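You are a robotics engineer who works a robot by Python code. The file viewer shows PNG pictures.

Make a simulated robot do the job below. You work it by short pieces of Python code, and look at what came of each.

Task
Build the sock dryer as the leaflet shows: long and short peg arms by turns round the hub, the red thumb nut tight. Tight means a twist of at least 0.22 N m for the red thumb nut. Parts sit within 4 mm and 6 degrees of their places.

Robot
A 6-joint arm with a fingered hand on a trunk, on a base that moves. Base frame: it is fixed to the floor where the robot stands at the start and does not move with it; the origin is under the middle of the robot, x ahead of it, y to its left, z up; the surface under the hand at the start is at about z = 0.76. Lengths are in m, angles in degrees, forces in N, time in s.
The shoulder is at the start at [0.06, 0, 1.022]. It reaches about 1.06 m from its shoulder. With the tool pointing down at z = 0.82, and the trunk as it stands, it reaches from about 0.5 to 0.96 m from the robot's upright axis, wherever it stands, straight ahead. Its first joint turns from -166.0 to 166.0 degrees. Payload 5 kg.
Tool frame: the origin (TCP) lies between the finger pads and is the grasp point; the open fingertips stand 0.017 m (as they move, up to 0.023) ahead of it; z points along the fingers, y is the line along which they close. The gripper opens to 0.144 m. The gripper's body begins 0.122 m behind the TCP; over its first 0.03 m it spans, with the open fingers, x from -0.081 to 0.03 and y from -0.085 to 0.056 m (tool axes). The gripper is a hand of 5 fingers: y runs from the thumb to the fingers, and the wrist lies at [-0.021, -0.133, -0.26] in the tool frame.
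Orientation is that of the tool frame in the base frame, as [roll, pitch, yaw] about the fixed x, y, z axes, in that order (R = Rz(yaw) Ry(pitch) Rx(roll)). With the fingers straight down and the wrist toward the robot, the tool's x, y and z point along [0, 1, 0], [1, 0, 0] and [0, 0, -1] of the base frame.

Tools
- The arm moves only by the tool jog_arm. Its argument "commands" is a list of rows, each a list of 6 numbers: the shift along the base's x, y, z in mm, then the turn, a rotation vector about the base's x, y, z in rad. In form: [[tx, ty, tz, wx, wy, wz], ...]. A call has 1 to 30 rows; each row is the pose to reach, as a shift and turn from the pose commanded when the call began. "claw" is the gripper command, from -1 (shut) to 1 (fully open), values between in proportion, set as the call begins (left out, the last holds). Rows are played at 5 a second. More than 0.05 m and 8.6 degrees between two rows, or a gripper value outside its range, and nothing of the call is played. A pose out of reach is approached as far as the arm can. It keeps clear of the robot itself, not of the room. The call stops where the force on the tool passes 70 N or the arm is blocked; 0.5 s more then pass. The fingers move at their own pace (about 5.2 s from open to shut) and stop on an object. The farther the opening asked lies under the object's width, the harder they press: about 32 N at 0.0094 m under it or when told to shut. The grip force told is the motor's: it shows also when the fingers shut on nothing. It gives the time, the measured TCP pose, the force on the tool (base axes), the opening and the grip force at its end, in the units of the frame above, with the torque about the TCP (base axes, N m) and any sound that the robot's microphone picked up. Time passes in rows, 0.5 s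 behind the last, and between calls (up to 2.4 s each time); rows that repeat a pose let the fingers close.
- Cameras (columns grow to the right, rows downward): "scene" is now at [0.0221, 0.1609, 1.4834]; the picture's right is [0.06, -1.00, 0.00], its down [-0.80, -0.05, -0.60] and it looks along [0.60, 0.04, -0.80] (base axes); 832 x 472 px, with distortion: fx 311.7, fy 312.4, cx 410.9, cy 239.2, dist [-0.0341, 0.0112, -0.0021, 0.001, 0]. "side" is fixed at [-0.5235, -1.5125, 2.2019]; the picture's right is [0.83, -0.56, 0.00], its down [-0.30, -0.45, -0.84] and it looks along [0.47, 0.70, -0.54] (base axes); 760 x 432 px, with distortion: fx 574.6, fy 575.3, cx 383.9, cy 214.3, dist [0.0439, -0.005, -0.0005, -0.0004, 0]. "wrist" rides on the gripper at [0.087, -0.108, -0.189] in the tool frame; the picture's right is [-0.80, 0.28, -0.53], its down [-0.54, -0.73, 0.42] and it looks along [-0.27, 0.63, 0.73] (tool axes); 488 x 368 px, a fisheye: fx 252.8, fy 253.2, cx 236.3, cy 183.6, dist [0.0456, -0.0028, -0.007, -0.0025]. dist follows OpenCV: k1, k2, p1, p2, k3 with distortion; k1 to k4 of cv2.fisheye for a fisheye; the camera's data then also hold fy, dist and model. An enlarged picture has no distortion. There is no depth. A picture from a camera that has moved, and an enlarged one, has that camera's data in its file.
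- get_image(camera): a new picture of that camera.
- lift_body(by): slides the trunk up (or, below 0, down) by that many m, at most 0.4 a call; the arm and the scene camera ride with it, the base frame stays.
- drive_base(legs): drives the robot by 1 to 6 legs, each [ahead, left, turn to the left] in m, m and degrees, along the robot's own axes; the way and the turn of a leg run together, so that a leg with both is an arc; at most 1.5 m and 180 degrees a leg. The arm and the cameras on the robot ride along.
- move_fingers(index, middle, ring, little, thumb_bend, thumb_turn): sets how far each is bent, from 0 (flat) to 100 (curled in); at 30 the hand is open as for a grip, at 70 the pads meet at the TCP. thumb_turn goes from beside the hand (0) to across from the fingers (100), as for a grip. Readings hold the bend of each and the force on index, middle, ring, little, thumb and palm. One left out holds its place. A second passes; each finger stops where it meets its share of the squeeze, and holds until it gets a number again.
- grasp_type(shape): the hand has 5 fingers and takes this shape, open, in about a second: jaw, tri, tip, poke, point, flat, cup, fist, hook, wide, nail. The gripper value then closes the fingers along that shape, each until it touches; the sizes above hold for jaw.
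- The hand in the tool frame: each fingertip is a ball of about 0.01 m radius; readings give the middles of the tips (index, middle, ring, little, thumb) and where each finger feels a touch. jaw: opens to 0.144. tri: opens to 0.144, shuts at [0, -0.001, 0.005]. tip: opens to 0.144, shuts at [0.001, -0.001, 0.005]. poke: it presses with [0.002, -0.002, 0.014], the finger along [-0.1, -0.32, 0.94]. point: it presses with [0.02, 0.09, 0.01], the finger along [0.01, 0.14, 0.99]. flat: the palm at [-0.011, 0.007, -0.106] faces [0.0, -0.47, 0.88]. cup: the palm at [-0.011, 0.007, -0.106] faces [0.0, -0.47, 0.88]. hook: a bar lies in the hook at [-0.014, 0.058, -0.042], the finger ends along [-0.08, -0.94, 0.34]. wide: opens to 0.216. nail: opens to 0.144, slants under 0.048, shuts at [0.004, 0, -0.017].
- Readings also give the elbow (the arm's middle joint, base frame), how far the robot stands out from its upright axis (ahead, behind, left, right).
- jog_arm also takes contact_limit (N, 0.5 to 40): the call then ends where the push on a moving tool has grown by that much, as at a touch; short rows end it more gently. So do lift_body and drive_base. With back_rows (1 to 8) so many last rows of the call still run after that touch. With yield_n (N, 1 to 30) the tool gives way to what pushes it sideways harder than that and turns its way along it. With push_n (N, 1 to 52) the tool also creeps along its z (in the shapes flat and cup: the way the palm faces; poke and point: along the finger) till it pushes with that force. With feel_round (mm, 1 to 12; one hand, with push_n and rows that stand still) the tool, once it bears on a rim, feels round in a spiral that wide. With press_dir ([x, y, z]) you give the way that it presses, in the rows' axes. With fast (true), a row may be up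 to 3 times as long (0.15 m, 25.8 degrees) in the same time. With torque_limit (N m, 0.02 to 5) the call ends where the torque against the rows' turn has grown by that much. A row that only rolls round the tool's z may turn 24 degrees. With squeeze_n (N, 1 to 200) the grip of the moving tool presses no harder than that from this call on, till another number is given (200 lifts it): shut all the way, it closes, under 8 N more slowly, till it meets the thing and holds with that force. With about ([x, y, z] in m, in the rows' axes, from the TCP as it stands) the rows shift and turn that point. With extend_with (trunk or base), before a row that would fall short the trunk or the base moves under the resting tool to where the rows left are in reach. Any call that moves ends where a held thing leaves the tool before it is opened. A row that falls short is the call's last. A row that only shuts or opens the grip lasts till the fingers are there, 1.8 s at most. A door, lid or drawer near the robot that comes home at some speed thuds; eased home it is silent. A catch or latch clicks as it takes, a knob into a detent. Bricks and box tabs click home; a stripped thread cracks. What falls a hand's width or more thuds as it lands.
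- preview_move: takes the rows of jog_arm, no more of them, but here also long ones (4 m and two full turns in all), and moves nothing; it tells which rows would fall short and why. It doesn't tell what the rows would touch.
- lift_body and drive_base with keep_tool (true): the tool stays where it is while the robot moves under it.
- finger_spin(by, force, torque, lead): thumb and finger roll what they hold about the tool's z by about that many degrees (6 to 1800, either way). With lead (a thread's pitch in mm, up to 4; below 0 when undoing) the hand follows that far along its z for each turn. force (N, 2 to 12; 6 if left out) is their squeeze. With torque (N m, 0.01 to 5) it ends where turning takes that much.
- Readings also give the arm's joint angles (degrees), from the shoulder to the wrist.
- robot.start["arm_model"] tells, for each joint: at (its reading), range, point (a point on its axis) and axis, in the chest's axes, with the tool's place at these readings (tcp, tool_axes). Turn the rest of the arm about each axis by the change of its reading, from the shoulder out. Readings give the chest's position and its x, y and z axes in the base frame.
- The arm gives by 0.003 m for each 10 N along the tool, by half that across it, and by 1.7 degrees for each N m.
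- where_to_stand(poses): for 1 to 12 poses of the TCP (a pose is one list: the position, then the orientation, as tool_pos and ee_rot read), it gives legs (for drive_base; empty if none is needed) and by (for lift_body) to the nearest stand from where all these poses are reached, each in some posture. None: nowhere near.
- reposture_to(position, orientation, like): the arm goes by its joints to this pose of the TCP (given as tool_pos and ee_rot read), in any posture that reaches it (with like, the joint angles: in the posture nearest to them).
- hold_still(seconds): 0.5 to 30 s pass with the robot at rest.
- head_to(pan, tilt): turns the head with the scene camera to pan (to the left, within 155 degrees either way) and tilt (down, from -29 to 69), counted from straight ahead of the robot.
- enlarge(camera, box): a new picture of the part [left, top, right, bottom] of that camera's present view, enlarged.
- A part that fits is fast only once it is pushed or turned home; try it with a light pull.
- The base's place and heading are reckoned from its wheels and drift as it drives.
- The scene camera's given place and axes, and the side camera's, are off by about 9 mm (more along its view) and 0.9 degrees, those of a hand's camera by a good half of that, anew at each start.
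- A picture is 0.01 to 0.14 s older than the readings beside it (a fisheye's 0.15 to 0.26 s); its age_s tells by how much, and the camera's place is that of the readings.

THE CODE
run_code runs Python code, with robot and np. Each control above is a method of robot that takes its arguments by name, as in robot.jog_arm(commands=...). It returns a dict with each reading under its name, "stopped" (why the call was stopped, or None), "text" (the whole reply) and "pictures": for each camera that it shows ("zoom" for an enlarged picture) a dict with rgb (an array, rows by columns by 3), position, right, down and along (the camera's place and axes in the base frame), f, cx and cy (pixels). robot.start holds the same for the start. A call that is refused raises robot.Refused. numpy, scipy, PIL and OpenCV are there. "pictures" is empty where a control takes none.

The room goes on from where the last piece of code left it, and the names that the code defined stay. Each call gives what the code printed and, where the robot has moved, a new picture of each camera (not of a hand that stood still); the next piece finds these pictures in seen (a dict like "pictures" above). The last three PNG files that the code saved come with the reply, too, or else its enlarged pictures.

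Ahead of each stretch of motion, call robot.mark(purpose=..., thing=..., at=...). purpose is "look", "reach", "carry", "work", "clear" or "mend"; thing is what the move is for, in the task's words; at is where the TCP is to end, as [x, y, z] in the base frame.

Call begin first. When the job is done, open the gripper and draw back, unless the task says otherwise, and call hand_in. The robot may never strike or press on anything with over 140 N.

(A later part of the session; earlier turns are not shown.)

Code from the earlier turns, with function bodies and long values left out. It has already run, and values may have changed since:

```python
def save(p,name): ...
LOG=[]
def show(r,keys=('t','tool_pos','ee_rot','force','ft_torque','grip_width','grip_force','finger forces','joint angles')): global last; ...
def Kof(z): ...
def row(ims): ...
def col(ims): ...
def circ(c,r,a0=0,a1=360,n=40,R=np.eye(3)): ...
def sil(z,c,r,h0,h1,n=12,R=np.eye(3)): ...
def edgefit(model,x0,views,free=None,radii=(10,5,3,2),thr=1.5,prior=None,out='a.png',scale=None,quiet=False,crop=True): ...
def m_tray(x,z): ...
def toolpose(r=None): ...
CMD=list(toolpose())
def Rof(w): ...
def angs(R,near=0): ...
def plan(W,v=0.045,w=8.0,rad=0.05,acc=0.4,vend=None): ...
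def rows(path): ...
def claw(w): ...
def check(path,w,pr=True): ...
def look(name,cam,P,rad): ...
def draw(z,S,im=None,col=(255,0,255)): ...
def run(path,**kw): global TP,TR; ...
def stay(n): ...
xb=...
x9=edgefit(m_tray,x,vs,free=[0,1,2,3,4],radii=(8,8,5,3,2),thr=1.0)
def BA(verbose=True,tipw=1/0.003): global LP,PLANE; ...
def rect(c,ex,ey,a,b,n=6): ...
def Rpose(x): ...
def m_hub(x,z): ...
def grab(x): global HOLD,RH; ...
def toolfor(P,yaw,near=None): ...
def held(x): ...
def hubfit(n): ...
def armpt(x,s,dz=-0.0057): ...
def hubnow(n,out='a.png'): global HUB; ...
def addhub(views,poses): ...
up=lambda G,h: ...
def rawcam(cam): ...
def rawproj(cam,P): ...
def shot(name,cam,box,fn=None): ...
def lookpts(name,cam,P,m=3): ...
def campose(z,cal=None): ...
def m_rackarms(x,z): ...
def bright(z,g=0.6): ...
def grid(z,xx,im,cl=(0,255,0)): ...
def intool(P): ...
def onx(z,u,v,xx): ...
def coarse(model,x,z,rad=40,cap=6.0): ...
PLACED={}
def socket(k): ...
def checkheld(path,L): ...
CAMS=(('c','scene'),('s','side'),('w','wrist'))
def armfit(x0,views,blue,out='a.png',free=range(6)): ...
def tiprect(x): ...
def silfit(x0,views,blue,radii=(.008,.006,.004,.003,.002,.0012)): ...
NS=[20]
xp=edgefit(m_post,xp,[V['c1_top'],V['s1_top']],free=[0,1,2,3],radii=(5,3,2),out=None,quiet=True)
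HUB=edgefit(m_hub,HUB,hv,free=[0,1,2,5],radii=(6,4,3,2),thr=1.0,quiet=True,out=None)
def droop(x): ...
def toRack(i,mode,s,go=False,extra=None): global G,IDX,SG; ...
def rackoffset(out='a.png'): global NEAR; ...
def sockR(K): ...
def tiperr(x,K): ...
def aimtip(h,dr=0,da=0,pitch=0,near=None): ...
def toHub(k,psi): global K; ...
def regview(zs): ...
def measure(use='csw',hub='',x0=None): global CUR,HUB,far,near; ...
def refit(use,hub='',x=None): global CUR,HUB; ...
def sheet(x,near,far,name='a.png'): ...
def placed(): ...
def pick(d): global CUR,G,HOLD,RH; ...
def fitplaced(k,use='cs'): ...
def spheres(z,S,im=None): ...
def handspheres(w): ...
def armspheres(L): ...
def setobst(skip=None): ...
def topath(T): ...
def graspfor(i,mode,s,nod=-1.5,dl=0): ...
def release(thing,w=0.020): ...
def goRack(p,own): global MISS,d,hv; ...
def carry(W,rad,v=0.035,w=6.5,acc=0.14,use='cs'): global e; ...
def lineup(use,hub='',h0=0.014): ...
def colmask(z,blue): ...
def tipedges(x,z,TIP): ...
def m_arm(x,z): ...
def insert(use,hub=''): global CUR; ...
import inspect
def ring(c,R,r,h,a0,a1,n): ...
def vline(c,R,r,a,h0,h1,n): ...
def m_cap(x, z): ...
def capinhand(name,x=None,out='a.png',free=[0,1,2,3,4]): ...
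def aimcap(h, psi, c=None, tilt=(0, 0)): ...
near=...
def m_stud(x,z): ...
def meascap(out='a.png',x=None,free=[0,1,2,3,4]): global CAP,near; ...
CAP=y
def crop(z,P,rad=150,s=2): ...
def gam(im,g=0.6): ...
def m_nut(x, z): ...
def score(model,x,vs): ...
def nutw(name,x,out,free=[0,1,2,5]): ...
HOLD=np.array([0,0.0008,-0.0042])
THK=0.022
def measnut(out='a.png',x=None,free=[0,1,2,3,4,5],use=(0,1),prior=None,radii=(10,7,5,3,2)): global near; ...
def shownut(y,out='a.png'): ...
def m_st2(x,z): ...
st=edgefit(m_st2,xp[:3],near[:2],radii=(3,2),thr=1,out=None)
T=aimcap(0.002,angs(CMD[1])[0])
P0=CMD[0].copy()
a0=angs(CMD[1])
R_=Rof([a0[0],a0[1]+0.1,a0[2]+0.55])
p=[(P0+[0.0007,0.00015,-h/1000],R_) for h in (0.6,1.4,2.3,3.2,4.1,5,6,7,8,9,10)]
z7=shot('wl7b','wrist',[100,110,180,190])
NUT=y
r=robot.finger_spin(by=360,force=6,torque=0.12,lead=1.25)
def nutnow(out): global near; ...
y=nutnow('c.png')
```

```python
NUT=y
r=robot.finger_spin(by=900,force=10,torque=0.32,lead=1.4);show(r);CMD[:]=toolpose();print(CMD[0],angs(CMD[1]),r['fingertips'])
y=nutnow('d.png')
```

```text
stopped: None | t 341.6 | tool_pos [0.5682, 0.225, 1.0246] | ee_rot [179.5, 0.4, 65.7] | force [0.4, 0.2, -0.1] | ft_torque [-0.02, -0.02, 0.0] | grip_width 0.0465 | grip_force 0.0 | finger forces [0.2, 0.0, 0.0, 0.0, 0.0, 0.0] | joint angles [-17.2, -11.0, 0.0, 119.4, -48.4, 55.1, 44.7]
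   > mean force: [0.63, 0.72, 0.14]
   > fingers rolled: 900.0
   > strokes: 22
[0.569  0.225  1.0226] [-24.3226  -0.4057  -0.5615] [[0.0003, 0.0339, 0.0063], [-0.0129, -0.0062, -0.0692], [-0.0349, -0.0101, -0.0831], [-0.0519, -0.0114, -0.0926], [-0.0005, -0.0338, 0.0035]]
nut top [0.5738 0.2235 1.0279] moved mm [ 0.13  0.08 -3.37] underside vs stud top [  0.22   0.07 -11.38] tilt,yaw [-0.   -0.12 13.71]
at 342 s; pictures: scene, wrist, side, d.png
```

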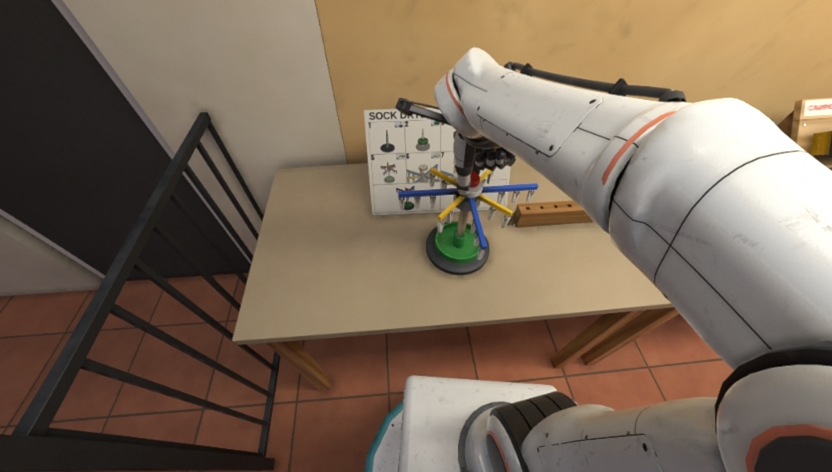

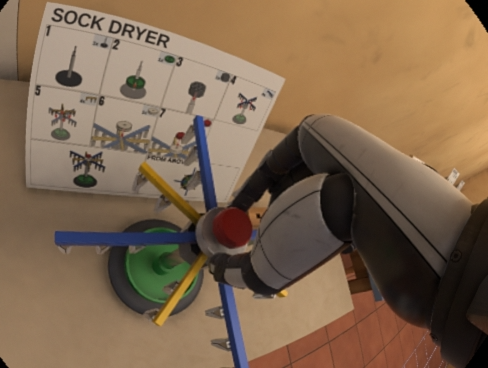

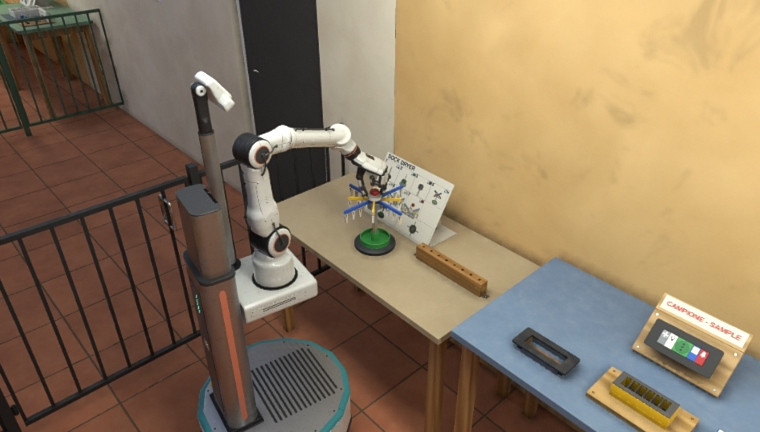

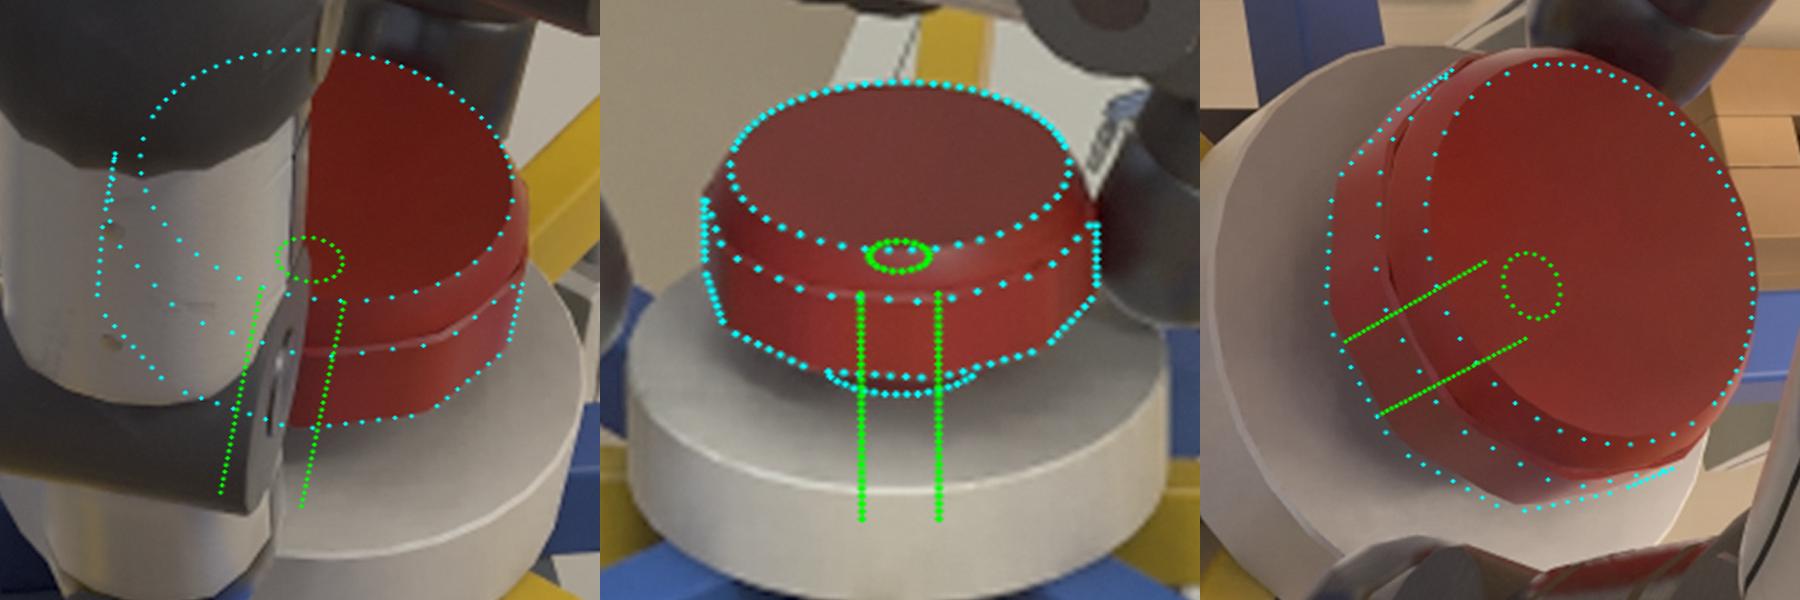

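```python
NUT=y;print(r['text'])
zc=look('c_all1','scene',HUB[:3]-[0,0,0.02],0.15);zs=look('s_all1','side',HUB[:3]-[0,0,.02],0.15)
ims=[]
for z in (zc,zs):
    im=z['rgb'].copy()
    for k,x in PLACED.items(): im=draw(z,m_arm(x,z)[::3],im,(0,255,255))
    ims.append(im)
save(row(ims),'a.png')
vs=[look('%s_hubx'%k,c,HUB[:3]+[0,0,.01],0.05) for k,c in CAMS[:2]]
save(row([draw(z,m_cap(CAP,z),draw(z,m_hub(HUB,z)),(0,255,255)) for z in vs]),'b.png')
```

```text
t: 341.6
tool_pos: [0.5682, 0.225, 1.0246]
ee_rot: [179.5, 0.4, 65.7]
force: [0.4, 0.2, -0.1]
mean force: [0.63, 0.72, 0.14]
ft_torque: [-0.02, -0.02, 0.0]
grip_width: 0.0465
grip_force: 0.0
shape: tip
bend: [56.0, 94.0, 97.0, 98.0, 57.0, 100.0]
finger forces: [0.2, 0.0, 0.0, 0.0, 0.0, 0.0]
fingertips: [[0.0003, 0.0339, 0.0063], [-0.0129, -0.0062, -0.0692], [-0.0349, -0.0101, -0.0831], [-0.0519, -0.0114, -0.0926], [-0.0005, -0.0338, 0.0035]]
joint angles: [-17.2, -11.0, 0.0, 119.4, -48.4, 55.1, 44.7]
elbow: [0.0541, 0.1424, 1.3789]
trunk travel left (down, up): [-0.431, 0.159]
robot x, y, heading: [0.0205, 0.1493, -0.1]
stands out: [0.617, 0.319, 0.319, 0.319]
chest position: [0.0205, 0.1503, 1.0203]
chest axes: [[1.0, 0.0007, -0.0005], [-0.0007, 1.0, -0.0006], [0.0005, 0.0006, 1.0]]
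head pan, tilt: [3.5, 53.1]
fingers rolled: 900.0
strokes: 22
at 342 s; pictures: a.png, b.png
```

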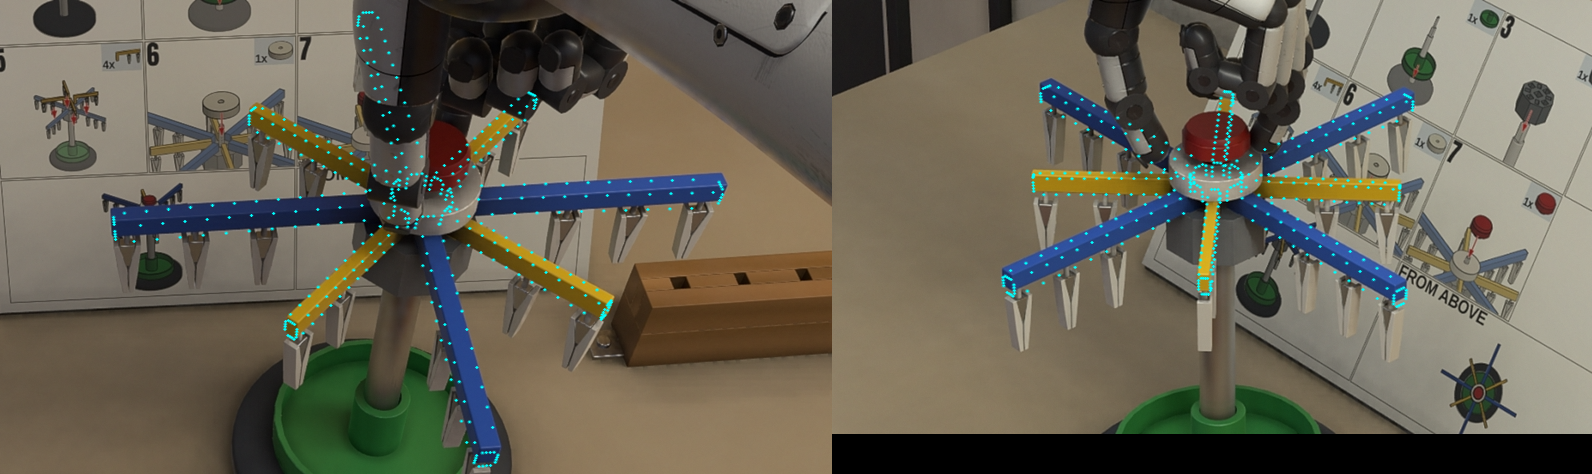

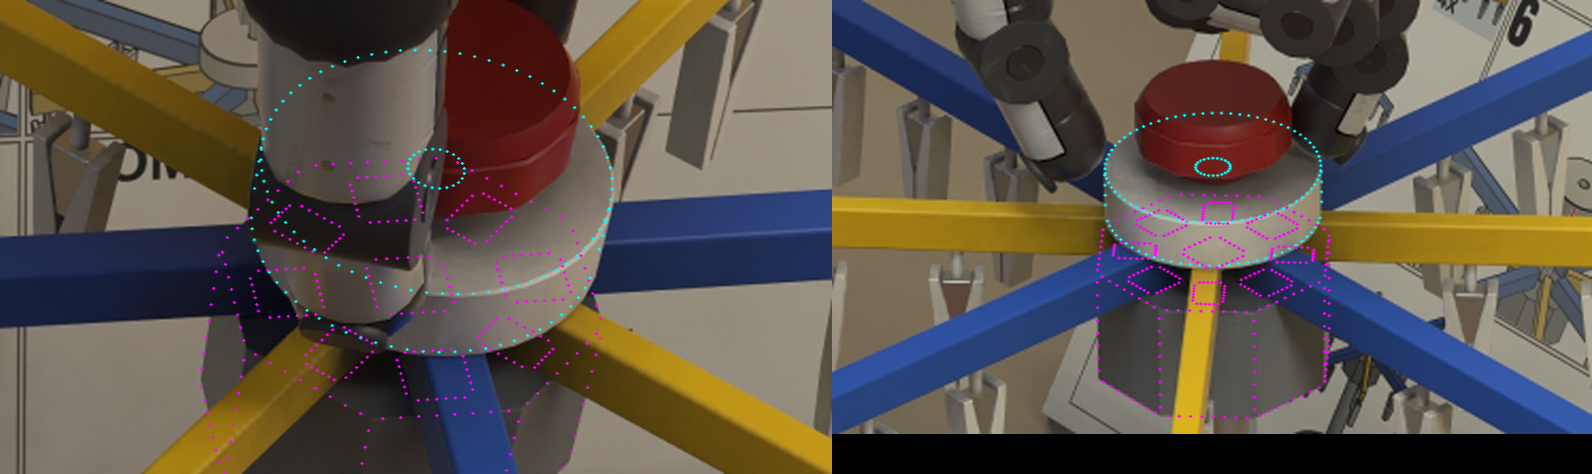

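```python
z=look('w_nut9','wrist',NUT[:3]-[0,0,.005],0.04);x0=NUT.copy();x0[:3]+=coarse(m_nut,x0,z,rad=30)
xw=edgefit(m_nut,x0,[z],free=[0,1,2,5],radii=(8,5,3,2),thr=1.0,out=None,quiet=True);tw=intool(xw[:3]);tc=intool(NUT[:3]);print('nut top in tool by wrist',tw*1000,'by fixed cams',tc*1000,np.degrees(xw[5]))
t=0.6*(tw+[0.0005,-0.0005,0])+0.4*tc;d=CMD[1]@(t-[0,0.0002,-0.0040]);print(d*1000)
p=[(CMD[0]+d*0.6,Rof([-23.3,-0.2,-0.5])),(CMD[0]+d,Rof([-22.3,0,-0.4]))]
robot.mark(purpose='work',thing='red thumb nut',at=p[-1][0].tolist())
r=run(p)
r=run(stay(1),claw=-1,squeeze_n=20);print(r['fingertips'])
y=nutnow('c.png')
a0=angs(CMD[1]);p=[(CMD[0].copy(),Rof([a0[0]-3*i,a0[1],a0[2]])) for i in range(1,28)];b,Q=check(p,0.04);print(robot.preview_move(commands=rows(p))['text'].split('\n')[0])
```

```text
nut top in tool by wrist [ 0.9674  5.1921 -6.446 ] by fixed cams [ 0.5494  4.9947 -5.2766] 13.962929993133937
[ 4.6449 -0.8764  2.0155]
stopped: None | t 342.5 | tool_pos [0.5714, 0.2235, 1.0263] | force [0.8, -0.5, 0.0] | ft_torque [-0.05, 0.02, -0.03] | grip_width 0.0461 | grip_force 0.0 | finger forces [0.0, 0.0, 0.0, 0.1, 0.0, 0.0] | joint angles [-16.0, -10.9, 0.0, 118.9, -45.8, 53.5, 41.4]
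   > joints allow a turn about the tool's z of: [140.0, -140.0]
   pose [0.5722 0.2255 1.0247] [-22.43   0.    -0.2 ] miss mm [-1.4  1.4  0.1] tips [[0.0003, 0.0339, 0.0063], [-0.0005, -0.0338, 0.0035]]
stopped: None | t 343.8 | tool_pos [0.5715, 0.2231, 1.026] | force [-0.2, -1.3, -0.5] | ft_torque [0.0, -0.03, 0.03] | grip_width 0.0337 | grip_force 20.2 | finger forces [19.2, 0.0, 0.1, 0.1, 18.6, 0.1] | joint angles [-16.0, -10.9, 0.0, 118.9, -45.8, 53.4, 41.4]
   > mean force: [0.4, -0.12, 0.02]
   > touch: [[-0.0004, 0.0204, 0.0058], -, -, -, [0.0014, -0.0191, 0.0045]]
   > joints allow a turn about the tool's z of: [140.0, -140.0]
   pose [0.5724 0.2251 1.0243] [-22.4   -0.01  -0.22] miss mm [ 0.1 -0.4 -0.3] tips [[0.0007, 0.027, 0.0064], [0.0001, -0.0272, 0.0038]]
[[0.0007, 0.027, 0.0064], [-0.0126, -0.0056, -0.0754], [-0.0355, -0.0099, -0.086], [-0.0514, -0.0096, -0.0953], [0.0001, -0.0272, 0.0038]]
nut top [0.5738 0.2235 1.0278] moved mm [ 0.01 -0.   -0.06] underside vs stud top [  0.3   -0.   -11.44] tilt,yaw [-0.18 -0.3  12.85]
rows 27 clear {'post': (18, 17, 12), 'hub': (13, 22, 12), 'p6': (17, 25, 12), 'p6_0': (49, 13, 30), 'p6_1': (71, 13, 30), 'p4': (22, 0, 0), 'p4_0': (61, 0, 0), 'p0': (16, 0, 12), 'p0_0': (55, 0, 12), 'p2': (16, 19, 0), 'p2_0': (54, 19, 0), 'p1': (20, 26, 0), 'p1_0': (47, 26, 0), 'p1_1': (73, 26, 0), 'p3': (17, 4, 0), 'p3_0': (43, 4, 0), 'p3_1': (69, 4, 0), 'p7': (17, 11, 12), 'p7_0': (43, 0, 29), 'p7_1': (60, 0, 30), 'p5': (17, 25, 27), 'p5_0': (42, 26, 29), 'p5_1': (59, 26, 30)} q end [-23.  16.  88. -72. 122.  86.] max dq [0.9 1.1 1.4 2.2 2.6 3.3] err 0.0 min sv 0.092
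every row is in reach
at 344 s; pictures: scene, wrist, side, c.png
```

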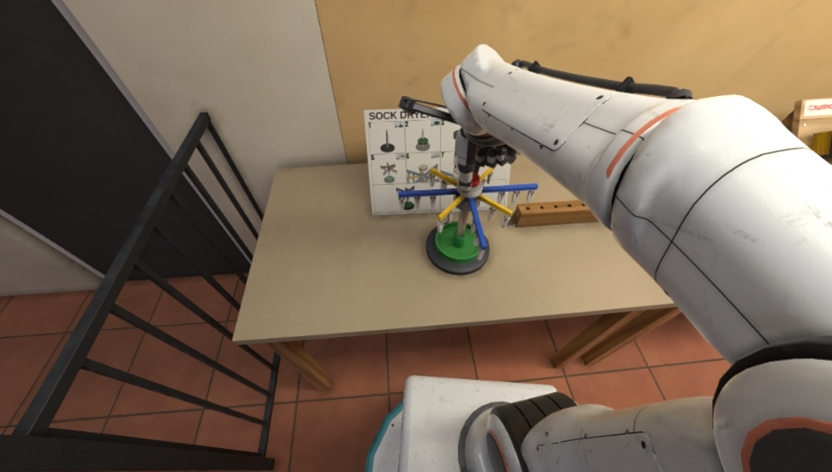

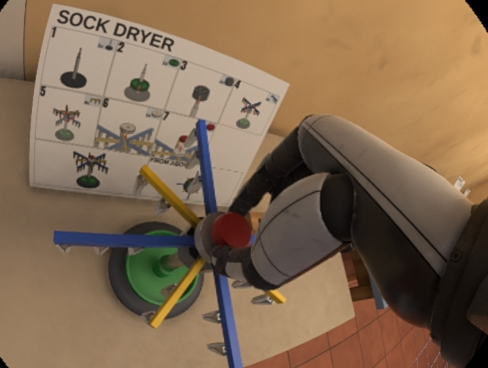

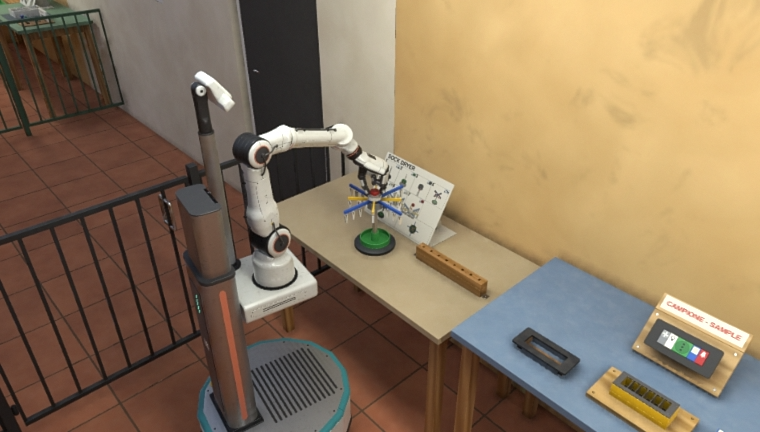

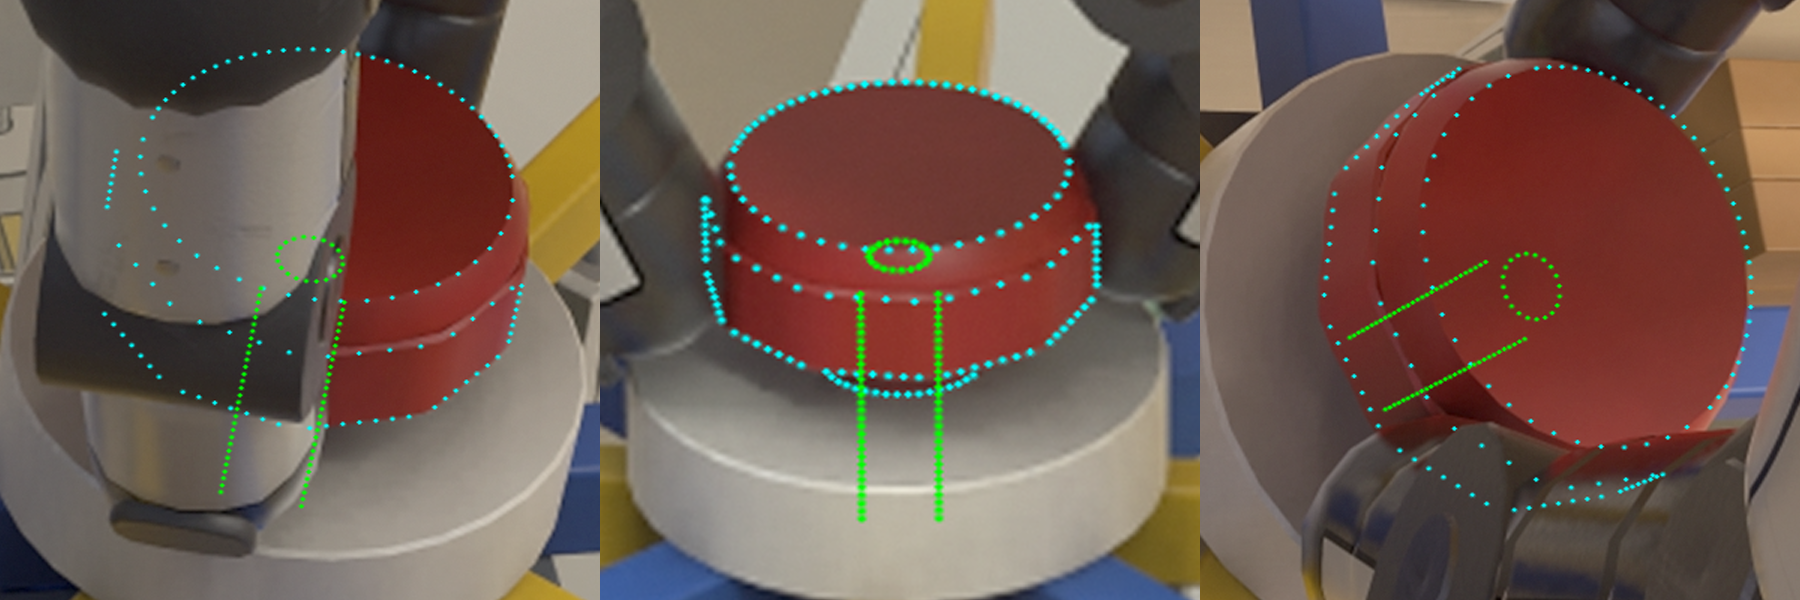

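```python
NUT=y
def standyaw(ks=(2,4,6)):
    o=[]
    for k in ks:
        yk,vs=fitplaced(k);Rk=Rpose(yk);o.append((k,round((np.degrees(yk[5])-45*k+180)%360-180,1),round(np.degrees(np.arcsin(Rk[2,0])),1)))
    print('arm, yaw, slope',o)
r=run(p[:8],torque_limit=0.3);y=nutnow('d.png');standyaw()
```

```text
stopped: stopped in row 6: the torque grew by the amount asked; the commanded pose is now the measured one | t 345.8 | tool_pos [0.5754, 0.224, 1.027] | force [3.4, 3.3, 0.4] | ft_torque [0.02, 0.02, 0.27] | grip_width 0.0333 | grip_force 20.3 | finger forces [21.2, 0.0, 0.0, 0.1, 16.6, 0.0] | joint angles [-19.9, -7.7, 0.0, 115.9, -55.4, 64.1, 55.9]
   > touch: [[-0.0005, 0.0202, 0.0061], -, -, -, [-0.002, -0.0193, 0.0037]]
   > joints allow a turn about the tool's z of: [120.0, -160.0]
   > stopped in row 6: the torque grew by the amount asked; the commanded pose is now the measured one
   pose [0.5755 0.2257 1.0233] [-35.4   -0.05  -0.74] miss mm [ 3.1  0.6 -1. ] tips [[0.0025, 0.0254, 0.006], [0.0001, -0.0272, 0.0038]]
nut top [0.5737 0.2234 1.0279] moved mm [-0.09 -0.09  0.1 ] underside vs stud top [  0.17  -0.02 -11.34] tilt,yaw [ 0.01 -0.18 11.48]
arm, yaw, slope [(2, np.float64(8.7), np.float64(0.1)), (4, np.float64(8.7), np.float64(0.1)), (6, np.float64(5.2), np.float64(3.8))]
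at 346 s; pictures: scene, wrist, side, d.png
```

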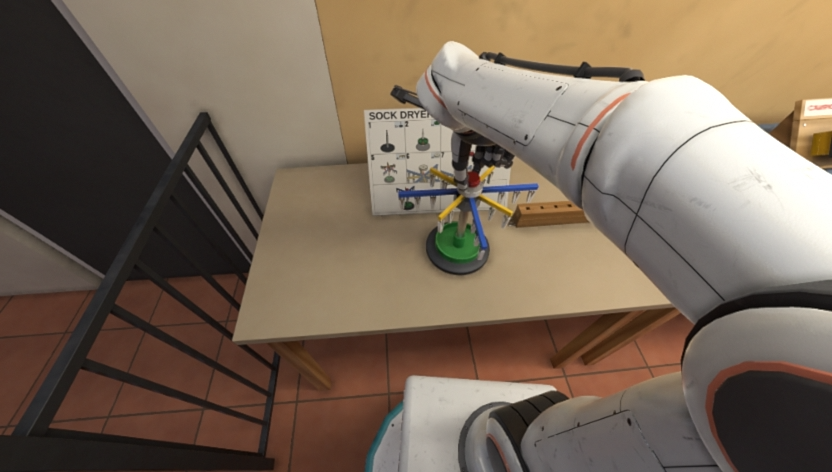

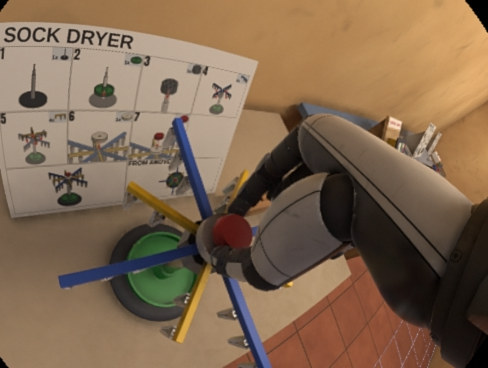

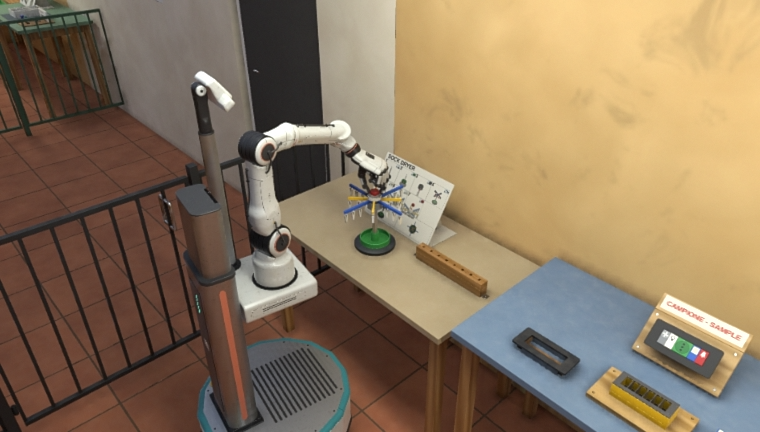

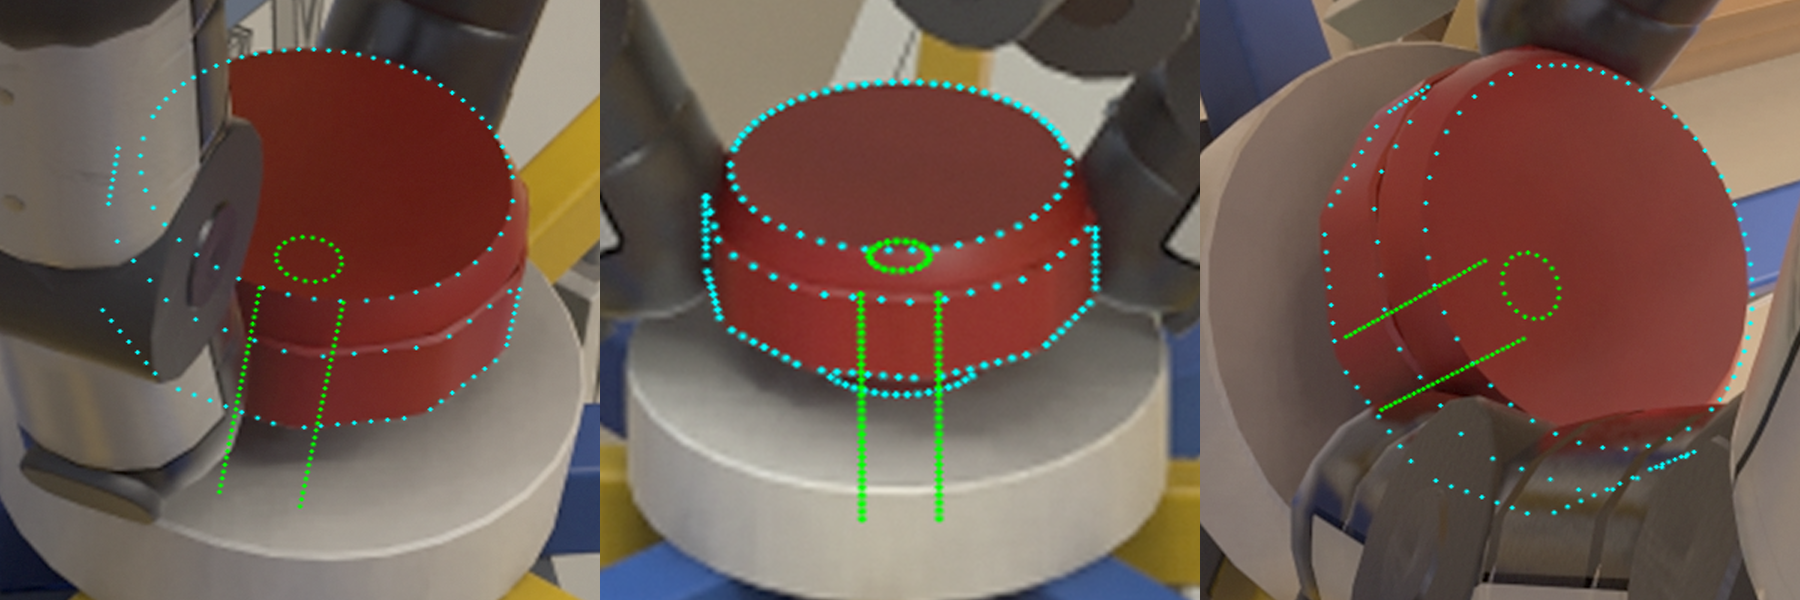

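```python
NUT=y
for i in range(2):
    r=robot.hold_still(seconds=0.5);show(r)
print('torque noise',np.std([l['ft_torque'][2] for l in LOG if 'ft_torque' in l and max(l['finger forces'])<0.5]),np.mean([l['ft_torque'][2] for l in LOG if 'ft_torque' in l and max(l['finger forces'])<0.5]))
print([ (l['t'],s) for l in LOG for s in l['text'].split('\n') if 'sound' in s or 'heard' in s or 'crack' in s or 'thud' in s or 'click' in s])
```

```text
stopped: None | t 346.3 | tool_pos [0.5754, 0.224, 1.027] | ee_rot [179.3, 0.0, 54.6] | force [3.4, 1.8, 0.1] | ft_torque [0.05, -0.07, 0.25] | grip_width 0.0333 | grip_force 20.3 | finger forces [21.0, 0.0, 0.0, 0.1, 16.6, 0.1] | joint angles [-19.9, -7.6, 0.0, 115.9, -55.4, 64.1, 55.9]
   > mean force: [3.74, 2.89, 0.15]
   > touch: [[-0.0002, 0.0203, 0.006], -, -, -, [-0.0016, -0.0191, 0.0035]]
stopped: None | t 346.8 | tool_pos [0.5744, 0.2246, 1.0256] | ee_rot [179.3, 0.1, 54.7] | force [4.5, 4.0, 0.4] | ft_torque [0.04, 0.03, 0.39] | grip_width 0.0315 | grip_force 20.1 | finger forces [21.8, 0.0, 0.1, 0.1, 16.5, 0.0] | joint angles [-19.9, -7.6, 0.0, 115.9, -55.4, 64.0, 55.8]
   > mean force: [4.76, 3.45, 0.04]
   > touch: [[-0.0023, 0.0197, 0.0065], -, -, -, [-0.0004, -0.0191, 0.0034]]
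torque noise 0.02252574994294658 -0.0025581395348837207
[]
at 347 s; pictures: scene, wrist, side
```

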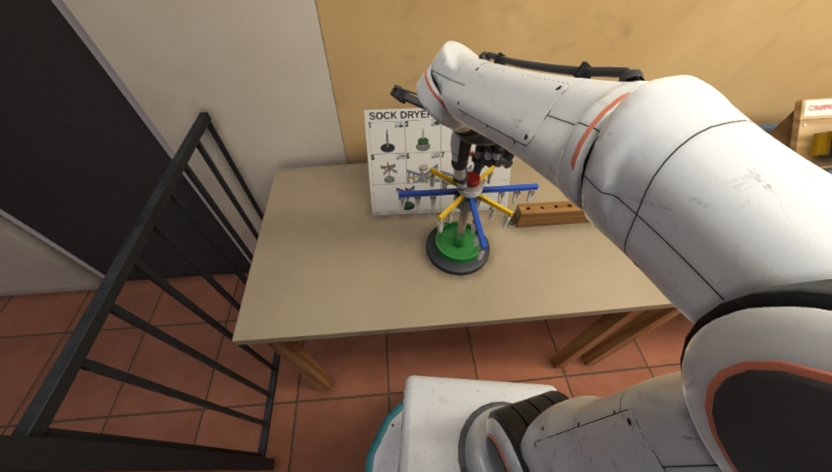

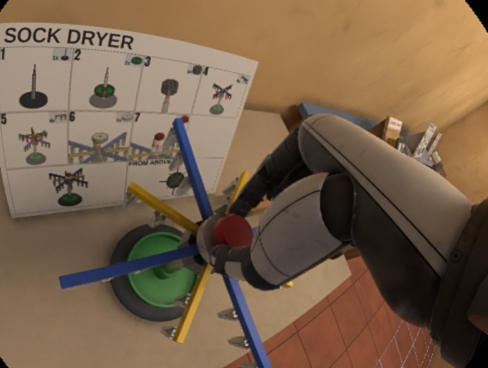

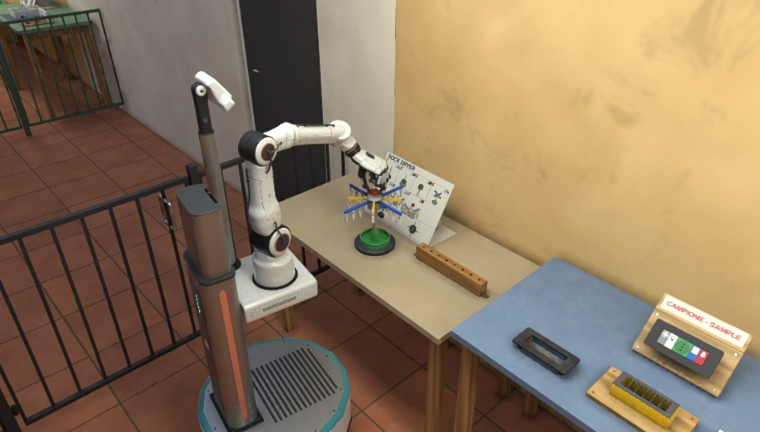

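```python
CMD[:]=toolpose();y=nutnow('e.png');NUT=y
a0=angs(CMD[1]);E=[0.52,0.03,1.15,-40,0,0]
robot.mark(purpose='clear',thing='red thumb nut',at=E[:3])
r=run(stay(1),claw=claw(0.058))
if max(r['finger forces'])<1.0:
    p=plan([[*(CMD[0]+[0,0,.08]),*a0],E],v=0.035,rad=0.05,acc=0.2);b,Q=check(p,0.09);txt=robot.preview_move(commands=rows(p))['text'].split('\n')[0];print(txt)
    if txt.startswith('every') and min(v[0] for v in b.values())>0.008:
        r=run(p,claw=claw(0.11));y=nutnow('a.png')
```

```text
nut top [0.5738 0.2234 1.0279] moved mm [ 0.1  -0.01 -0.02] underside vs stud top [  0.31  -0.05 -11.35] tilt,yaw [-0.04 -0.29 11.12]
stopped: None | t 349.8 | tool_pos [0.5747, 0.2249, 1.0258] | force [0.5, 0.5, 0.6] | ft_torque [0.0, 0.02, 0.04] | grip_width 0.0563 | grip_force 0.1 | finger forces [0.0, 0.0, 0.0, 0.0, 0.0, 0.0] | joint angles [-19.8, -7.7, 0.0, 115.9, -54.8, 63.3, 54.8]
   > mean force: [0.43, 0.43, -0.26]
   > joints allow a turn about the tool's z of: [120.0, -160.0]
   pose [0.5761 0.2265 1.0252] [-34.34   0.    -0.55] miss mm [ 0.9 -0.2  1.1] tips [[0.0002, 0.0386, 0.0057], [0.0, -0.04, 0.0038]]
rows 12 clear {'post': (43, 0, 0), 'hub': (36, 0, 0), 'p6': (39, 0, 27), 'p6_0': (62, 0, 27), 'p4': (42, 0, 0), 'p4_0': (67, 0, 0), 'p0': (33, 0, 12), 'p0_0': (54, 0, 12), 'p0_1': (75, 0, 12), 'p2': (39, 0, 0), 'p2_0': (63, 0, 0), 'p1': (53, 0, 12), 'p1_0': (77, 0, 12), 'p3': (27, 0, 0), 'p3_0': (42, 0, 0), 'p3_1': (58, 0, 0), 'p7': (28, 0, 27), 'p7_0': (43, 0, 27), 'p7_1': (57, 0, 29), 'p5': (55, 0, 27)} q end [  9. -20. 109. -40.  70.  18.] max dq [4.8 2.4 2.4 2.5 3.2 4.6] err 0.1 min sv 0.104
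every row is in reach
stopped: None | t 353.4 | tool_pos [0.5172, 0.0271, 1.1526] | force [-0.5, -1.0, -0.3] | ft_torque [0.0, -0.02, 0.0] | grip_width 0.1126 | grip_force 0.1 | finger forces [0.1, 0.0, 0.1, 0.1, 0.0, 0.1] | joint angles [9.0, -19.9, 0.0, 109.1, -41.3, 70.5, 18.7]
   > joints allow a turn about the tool's z of: [90.0, -130.0]
   pose [0.5179 0.0295 1.1505] [-41.39   0.16  -0.16] miss mm [-2.1 -0.5  0.5] tips [[-0.0004, 0.0654, 0.0061], [-0.0005, -0.0668, 0.0044]]
nut top [0.5737 0.2235 1.0279] moved mm [-0.11  0.1  -0.06] underside vs stud top [  0.23   0.1  -11.42] tilt,yaw [ 0.09 -0.38 13.73]
at 353 s; pictures: scene, wrist, side, e.png, a.png
```

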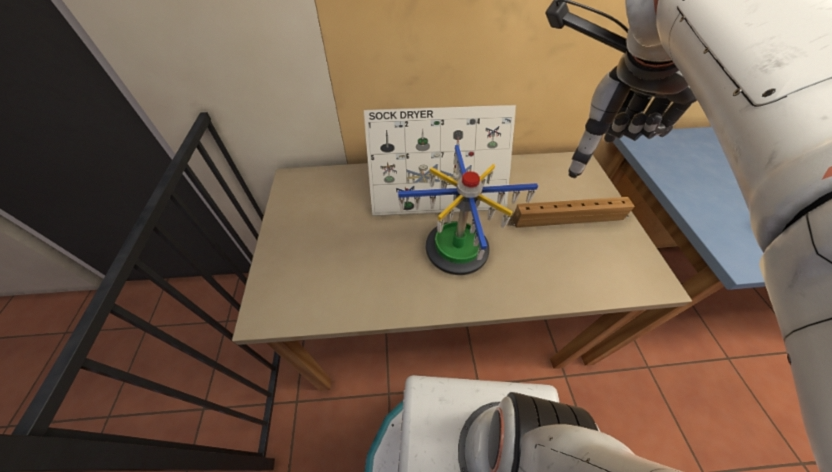

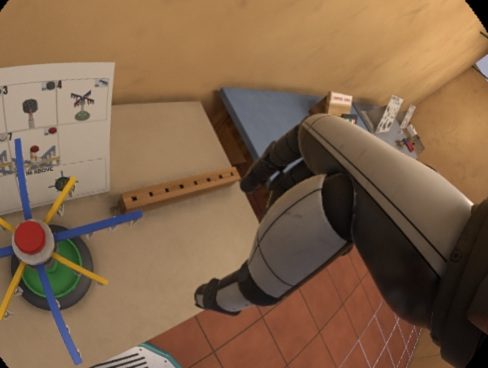

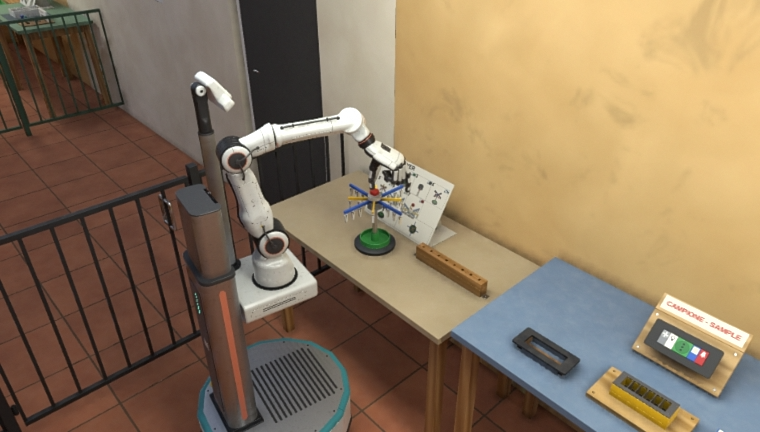

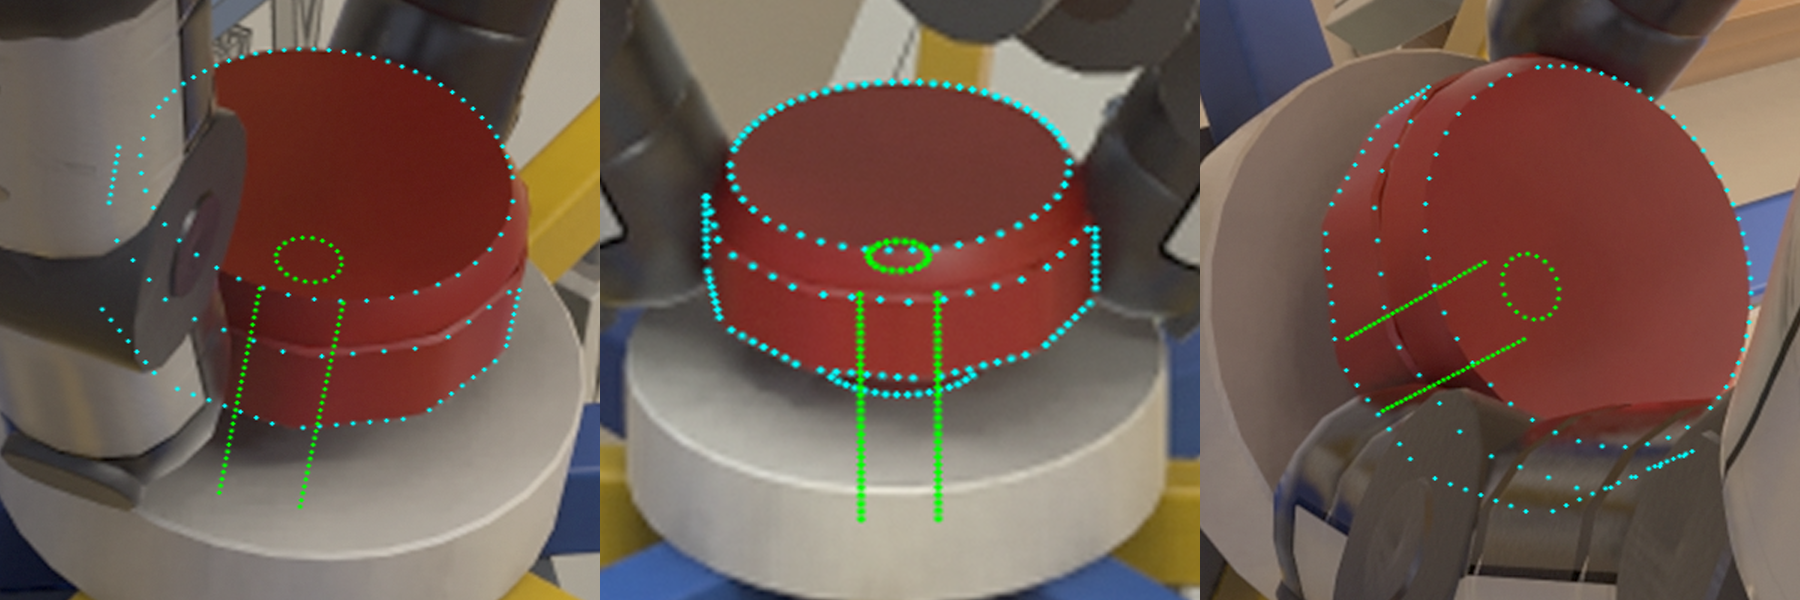

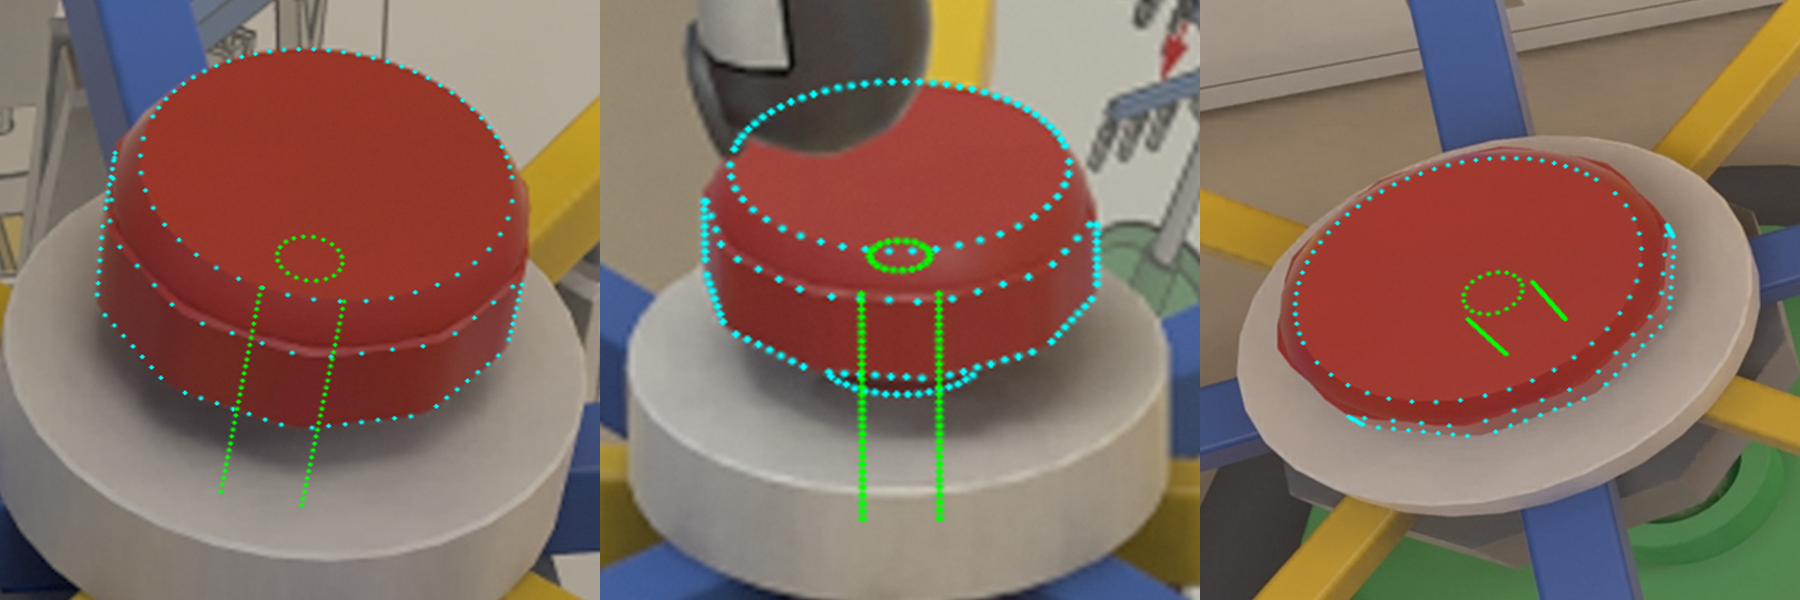

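```python
NUT=y
for k in sorted(PLACED):
    x=PLACED[k];x[3:5]=0;S,th=socket(k);x[:3]=S+[0,0,.0125];x[5]=th
ims=[]
for k in sorted(PLACED):
    try:
        yk,vs=fitplaced(k);Rk=Rpose(yk);x=PLACED[k]
        print(k,'long' if x[6]>.1 else 'short','outer end off mm',((armpt(yk,x[6])-armpt(x,x[6]))*1000).round(1),'root off',((yk-x)[:3]*1000).round(1),'yaw',round((np.degrees(yk[5]-x[5])+180)%360-180,1),'slope',round(np.degrees(np.arcsin(Rk[2,0])),1))
    except Exception as ex: print(k,ex)
vs=[look('%s_fin'%k,c,HUB[:3]+[0,0,.008],0.05) for k,c in CAMS[:2]]
def m_cap2(x,z):
    c=x[:3];R=Rpose(x);o=R.T@(campose(z)[0]-c);a=np.arctan2(o[1],o[0]);r,t,h=x[6:9]
    return np.vstack([ring(c,R,r-.0001,-.0001,a-2,a+2,50),ring(c,R,r-.0001,-t,a-1.4,a+1.4,32)])
yc=edgefit(m_cap2,CAP,vs,free=[0,1,2,3,4],radii=(5,3,2),thr=1,out=None,quiet=True);print('cap top',yc[:3],np.degrees(yc[3:5]).round(2),'nut underside',NUT[2]-0.022)
vt=[look('%s_fintray'%k,c,[*xp[:2],0.79],0.1) for k,c in CAMS[:2]]
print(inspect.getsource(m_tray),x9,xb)
zc=look('c_all2','scene',HUB[:3]-[0,0,0.08],0.2);zs=look('s_all2','side',HUB[:3]-[0,0,.09],0.2)
save(col([row([zc['rgb'],zs['rgb']]),row([draw(z,m_cap2(yc,z),draw(z,m_hub(HUB,z)),(0,255,255)) for z in vs]),row([draw(z,m_tray(x9,z)) for z in vt])]),'b.png')
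```

```text
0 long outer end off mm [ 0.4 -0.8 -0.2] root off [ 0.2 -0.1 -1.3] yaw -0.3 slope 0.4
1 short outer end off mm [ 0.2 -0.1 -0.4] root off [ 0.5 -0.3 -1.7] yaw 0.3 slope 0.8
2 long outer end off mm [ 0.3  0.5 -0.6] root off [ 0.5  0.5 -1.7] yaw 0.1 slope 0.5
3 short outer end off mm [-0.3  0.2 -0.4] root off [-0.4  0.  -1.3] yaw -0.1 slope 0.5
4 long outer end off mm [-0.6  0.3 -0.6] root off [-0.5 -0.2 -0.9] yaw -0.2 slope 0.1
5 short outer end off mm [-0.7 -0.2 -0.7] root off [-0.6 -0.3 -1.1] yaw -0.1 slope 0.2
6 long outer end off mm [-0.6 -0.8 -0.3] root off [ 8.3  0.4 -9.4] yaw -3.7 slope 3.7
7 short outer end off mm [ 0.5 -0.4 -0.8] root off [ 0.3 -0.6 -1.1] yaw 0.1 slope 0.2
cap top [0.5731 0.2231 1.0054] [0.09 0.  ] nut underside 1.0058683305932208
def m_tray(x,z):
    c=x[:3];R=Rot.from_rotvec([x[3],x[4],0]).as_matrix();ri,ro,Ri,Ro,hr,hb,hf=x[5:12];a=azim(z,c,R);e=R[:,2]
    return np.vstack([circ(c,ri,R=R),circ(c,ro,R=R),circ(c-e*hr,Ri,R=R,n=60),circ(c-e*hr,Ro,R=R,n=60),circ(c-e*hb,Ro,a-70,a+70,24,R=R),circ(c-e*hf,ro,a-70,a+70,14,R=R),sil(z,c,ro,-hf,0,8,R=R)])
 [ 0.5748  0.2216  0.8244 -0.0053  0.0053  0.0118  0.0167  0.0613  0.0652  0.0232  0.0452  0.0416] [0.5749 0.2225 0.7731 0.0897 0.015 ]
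at 353 s; pictures: b.png
```

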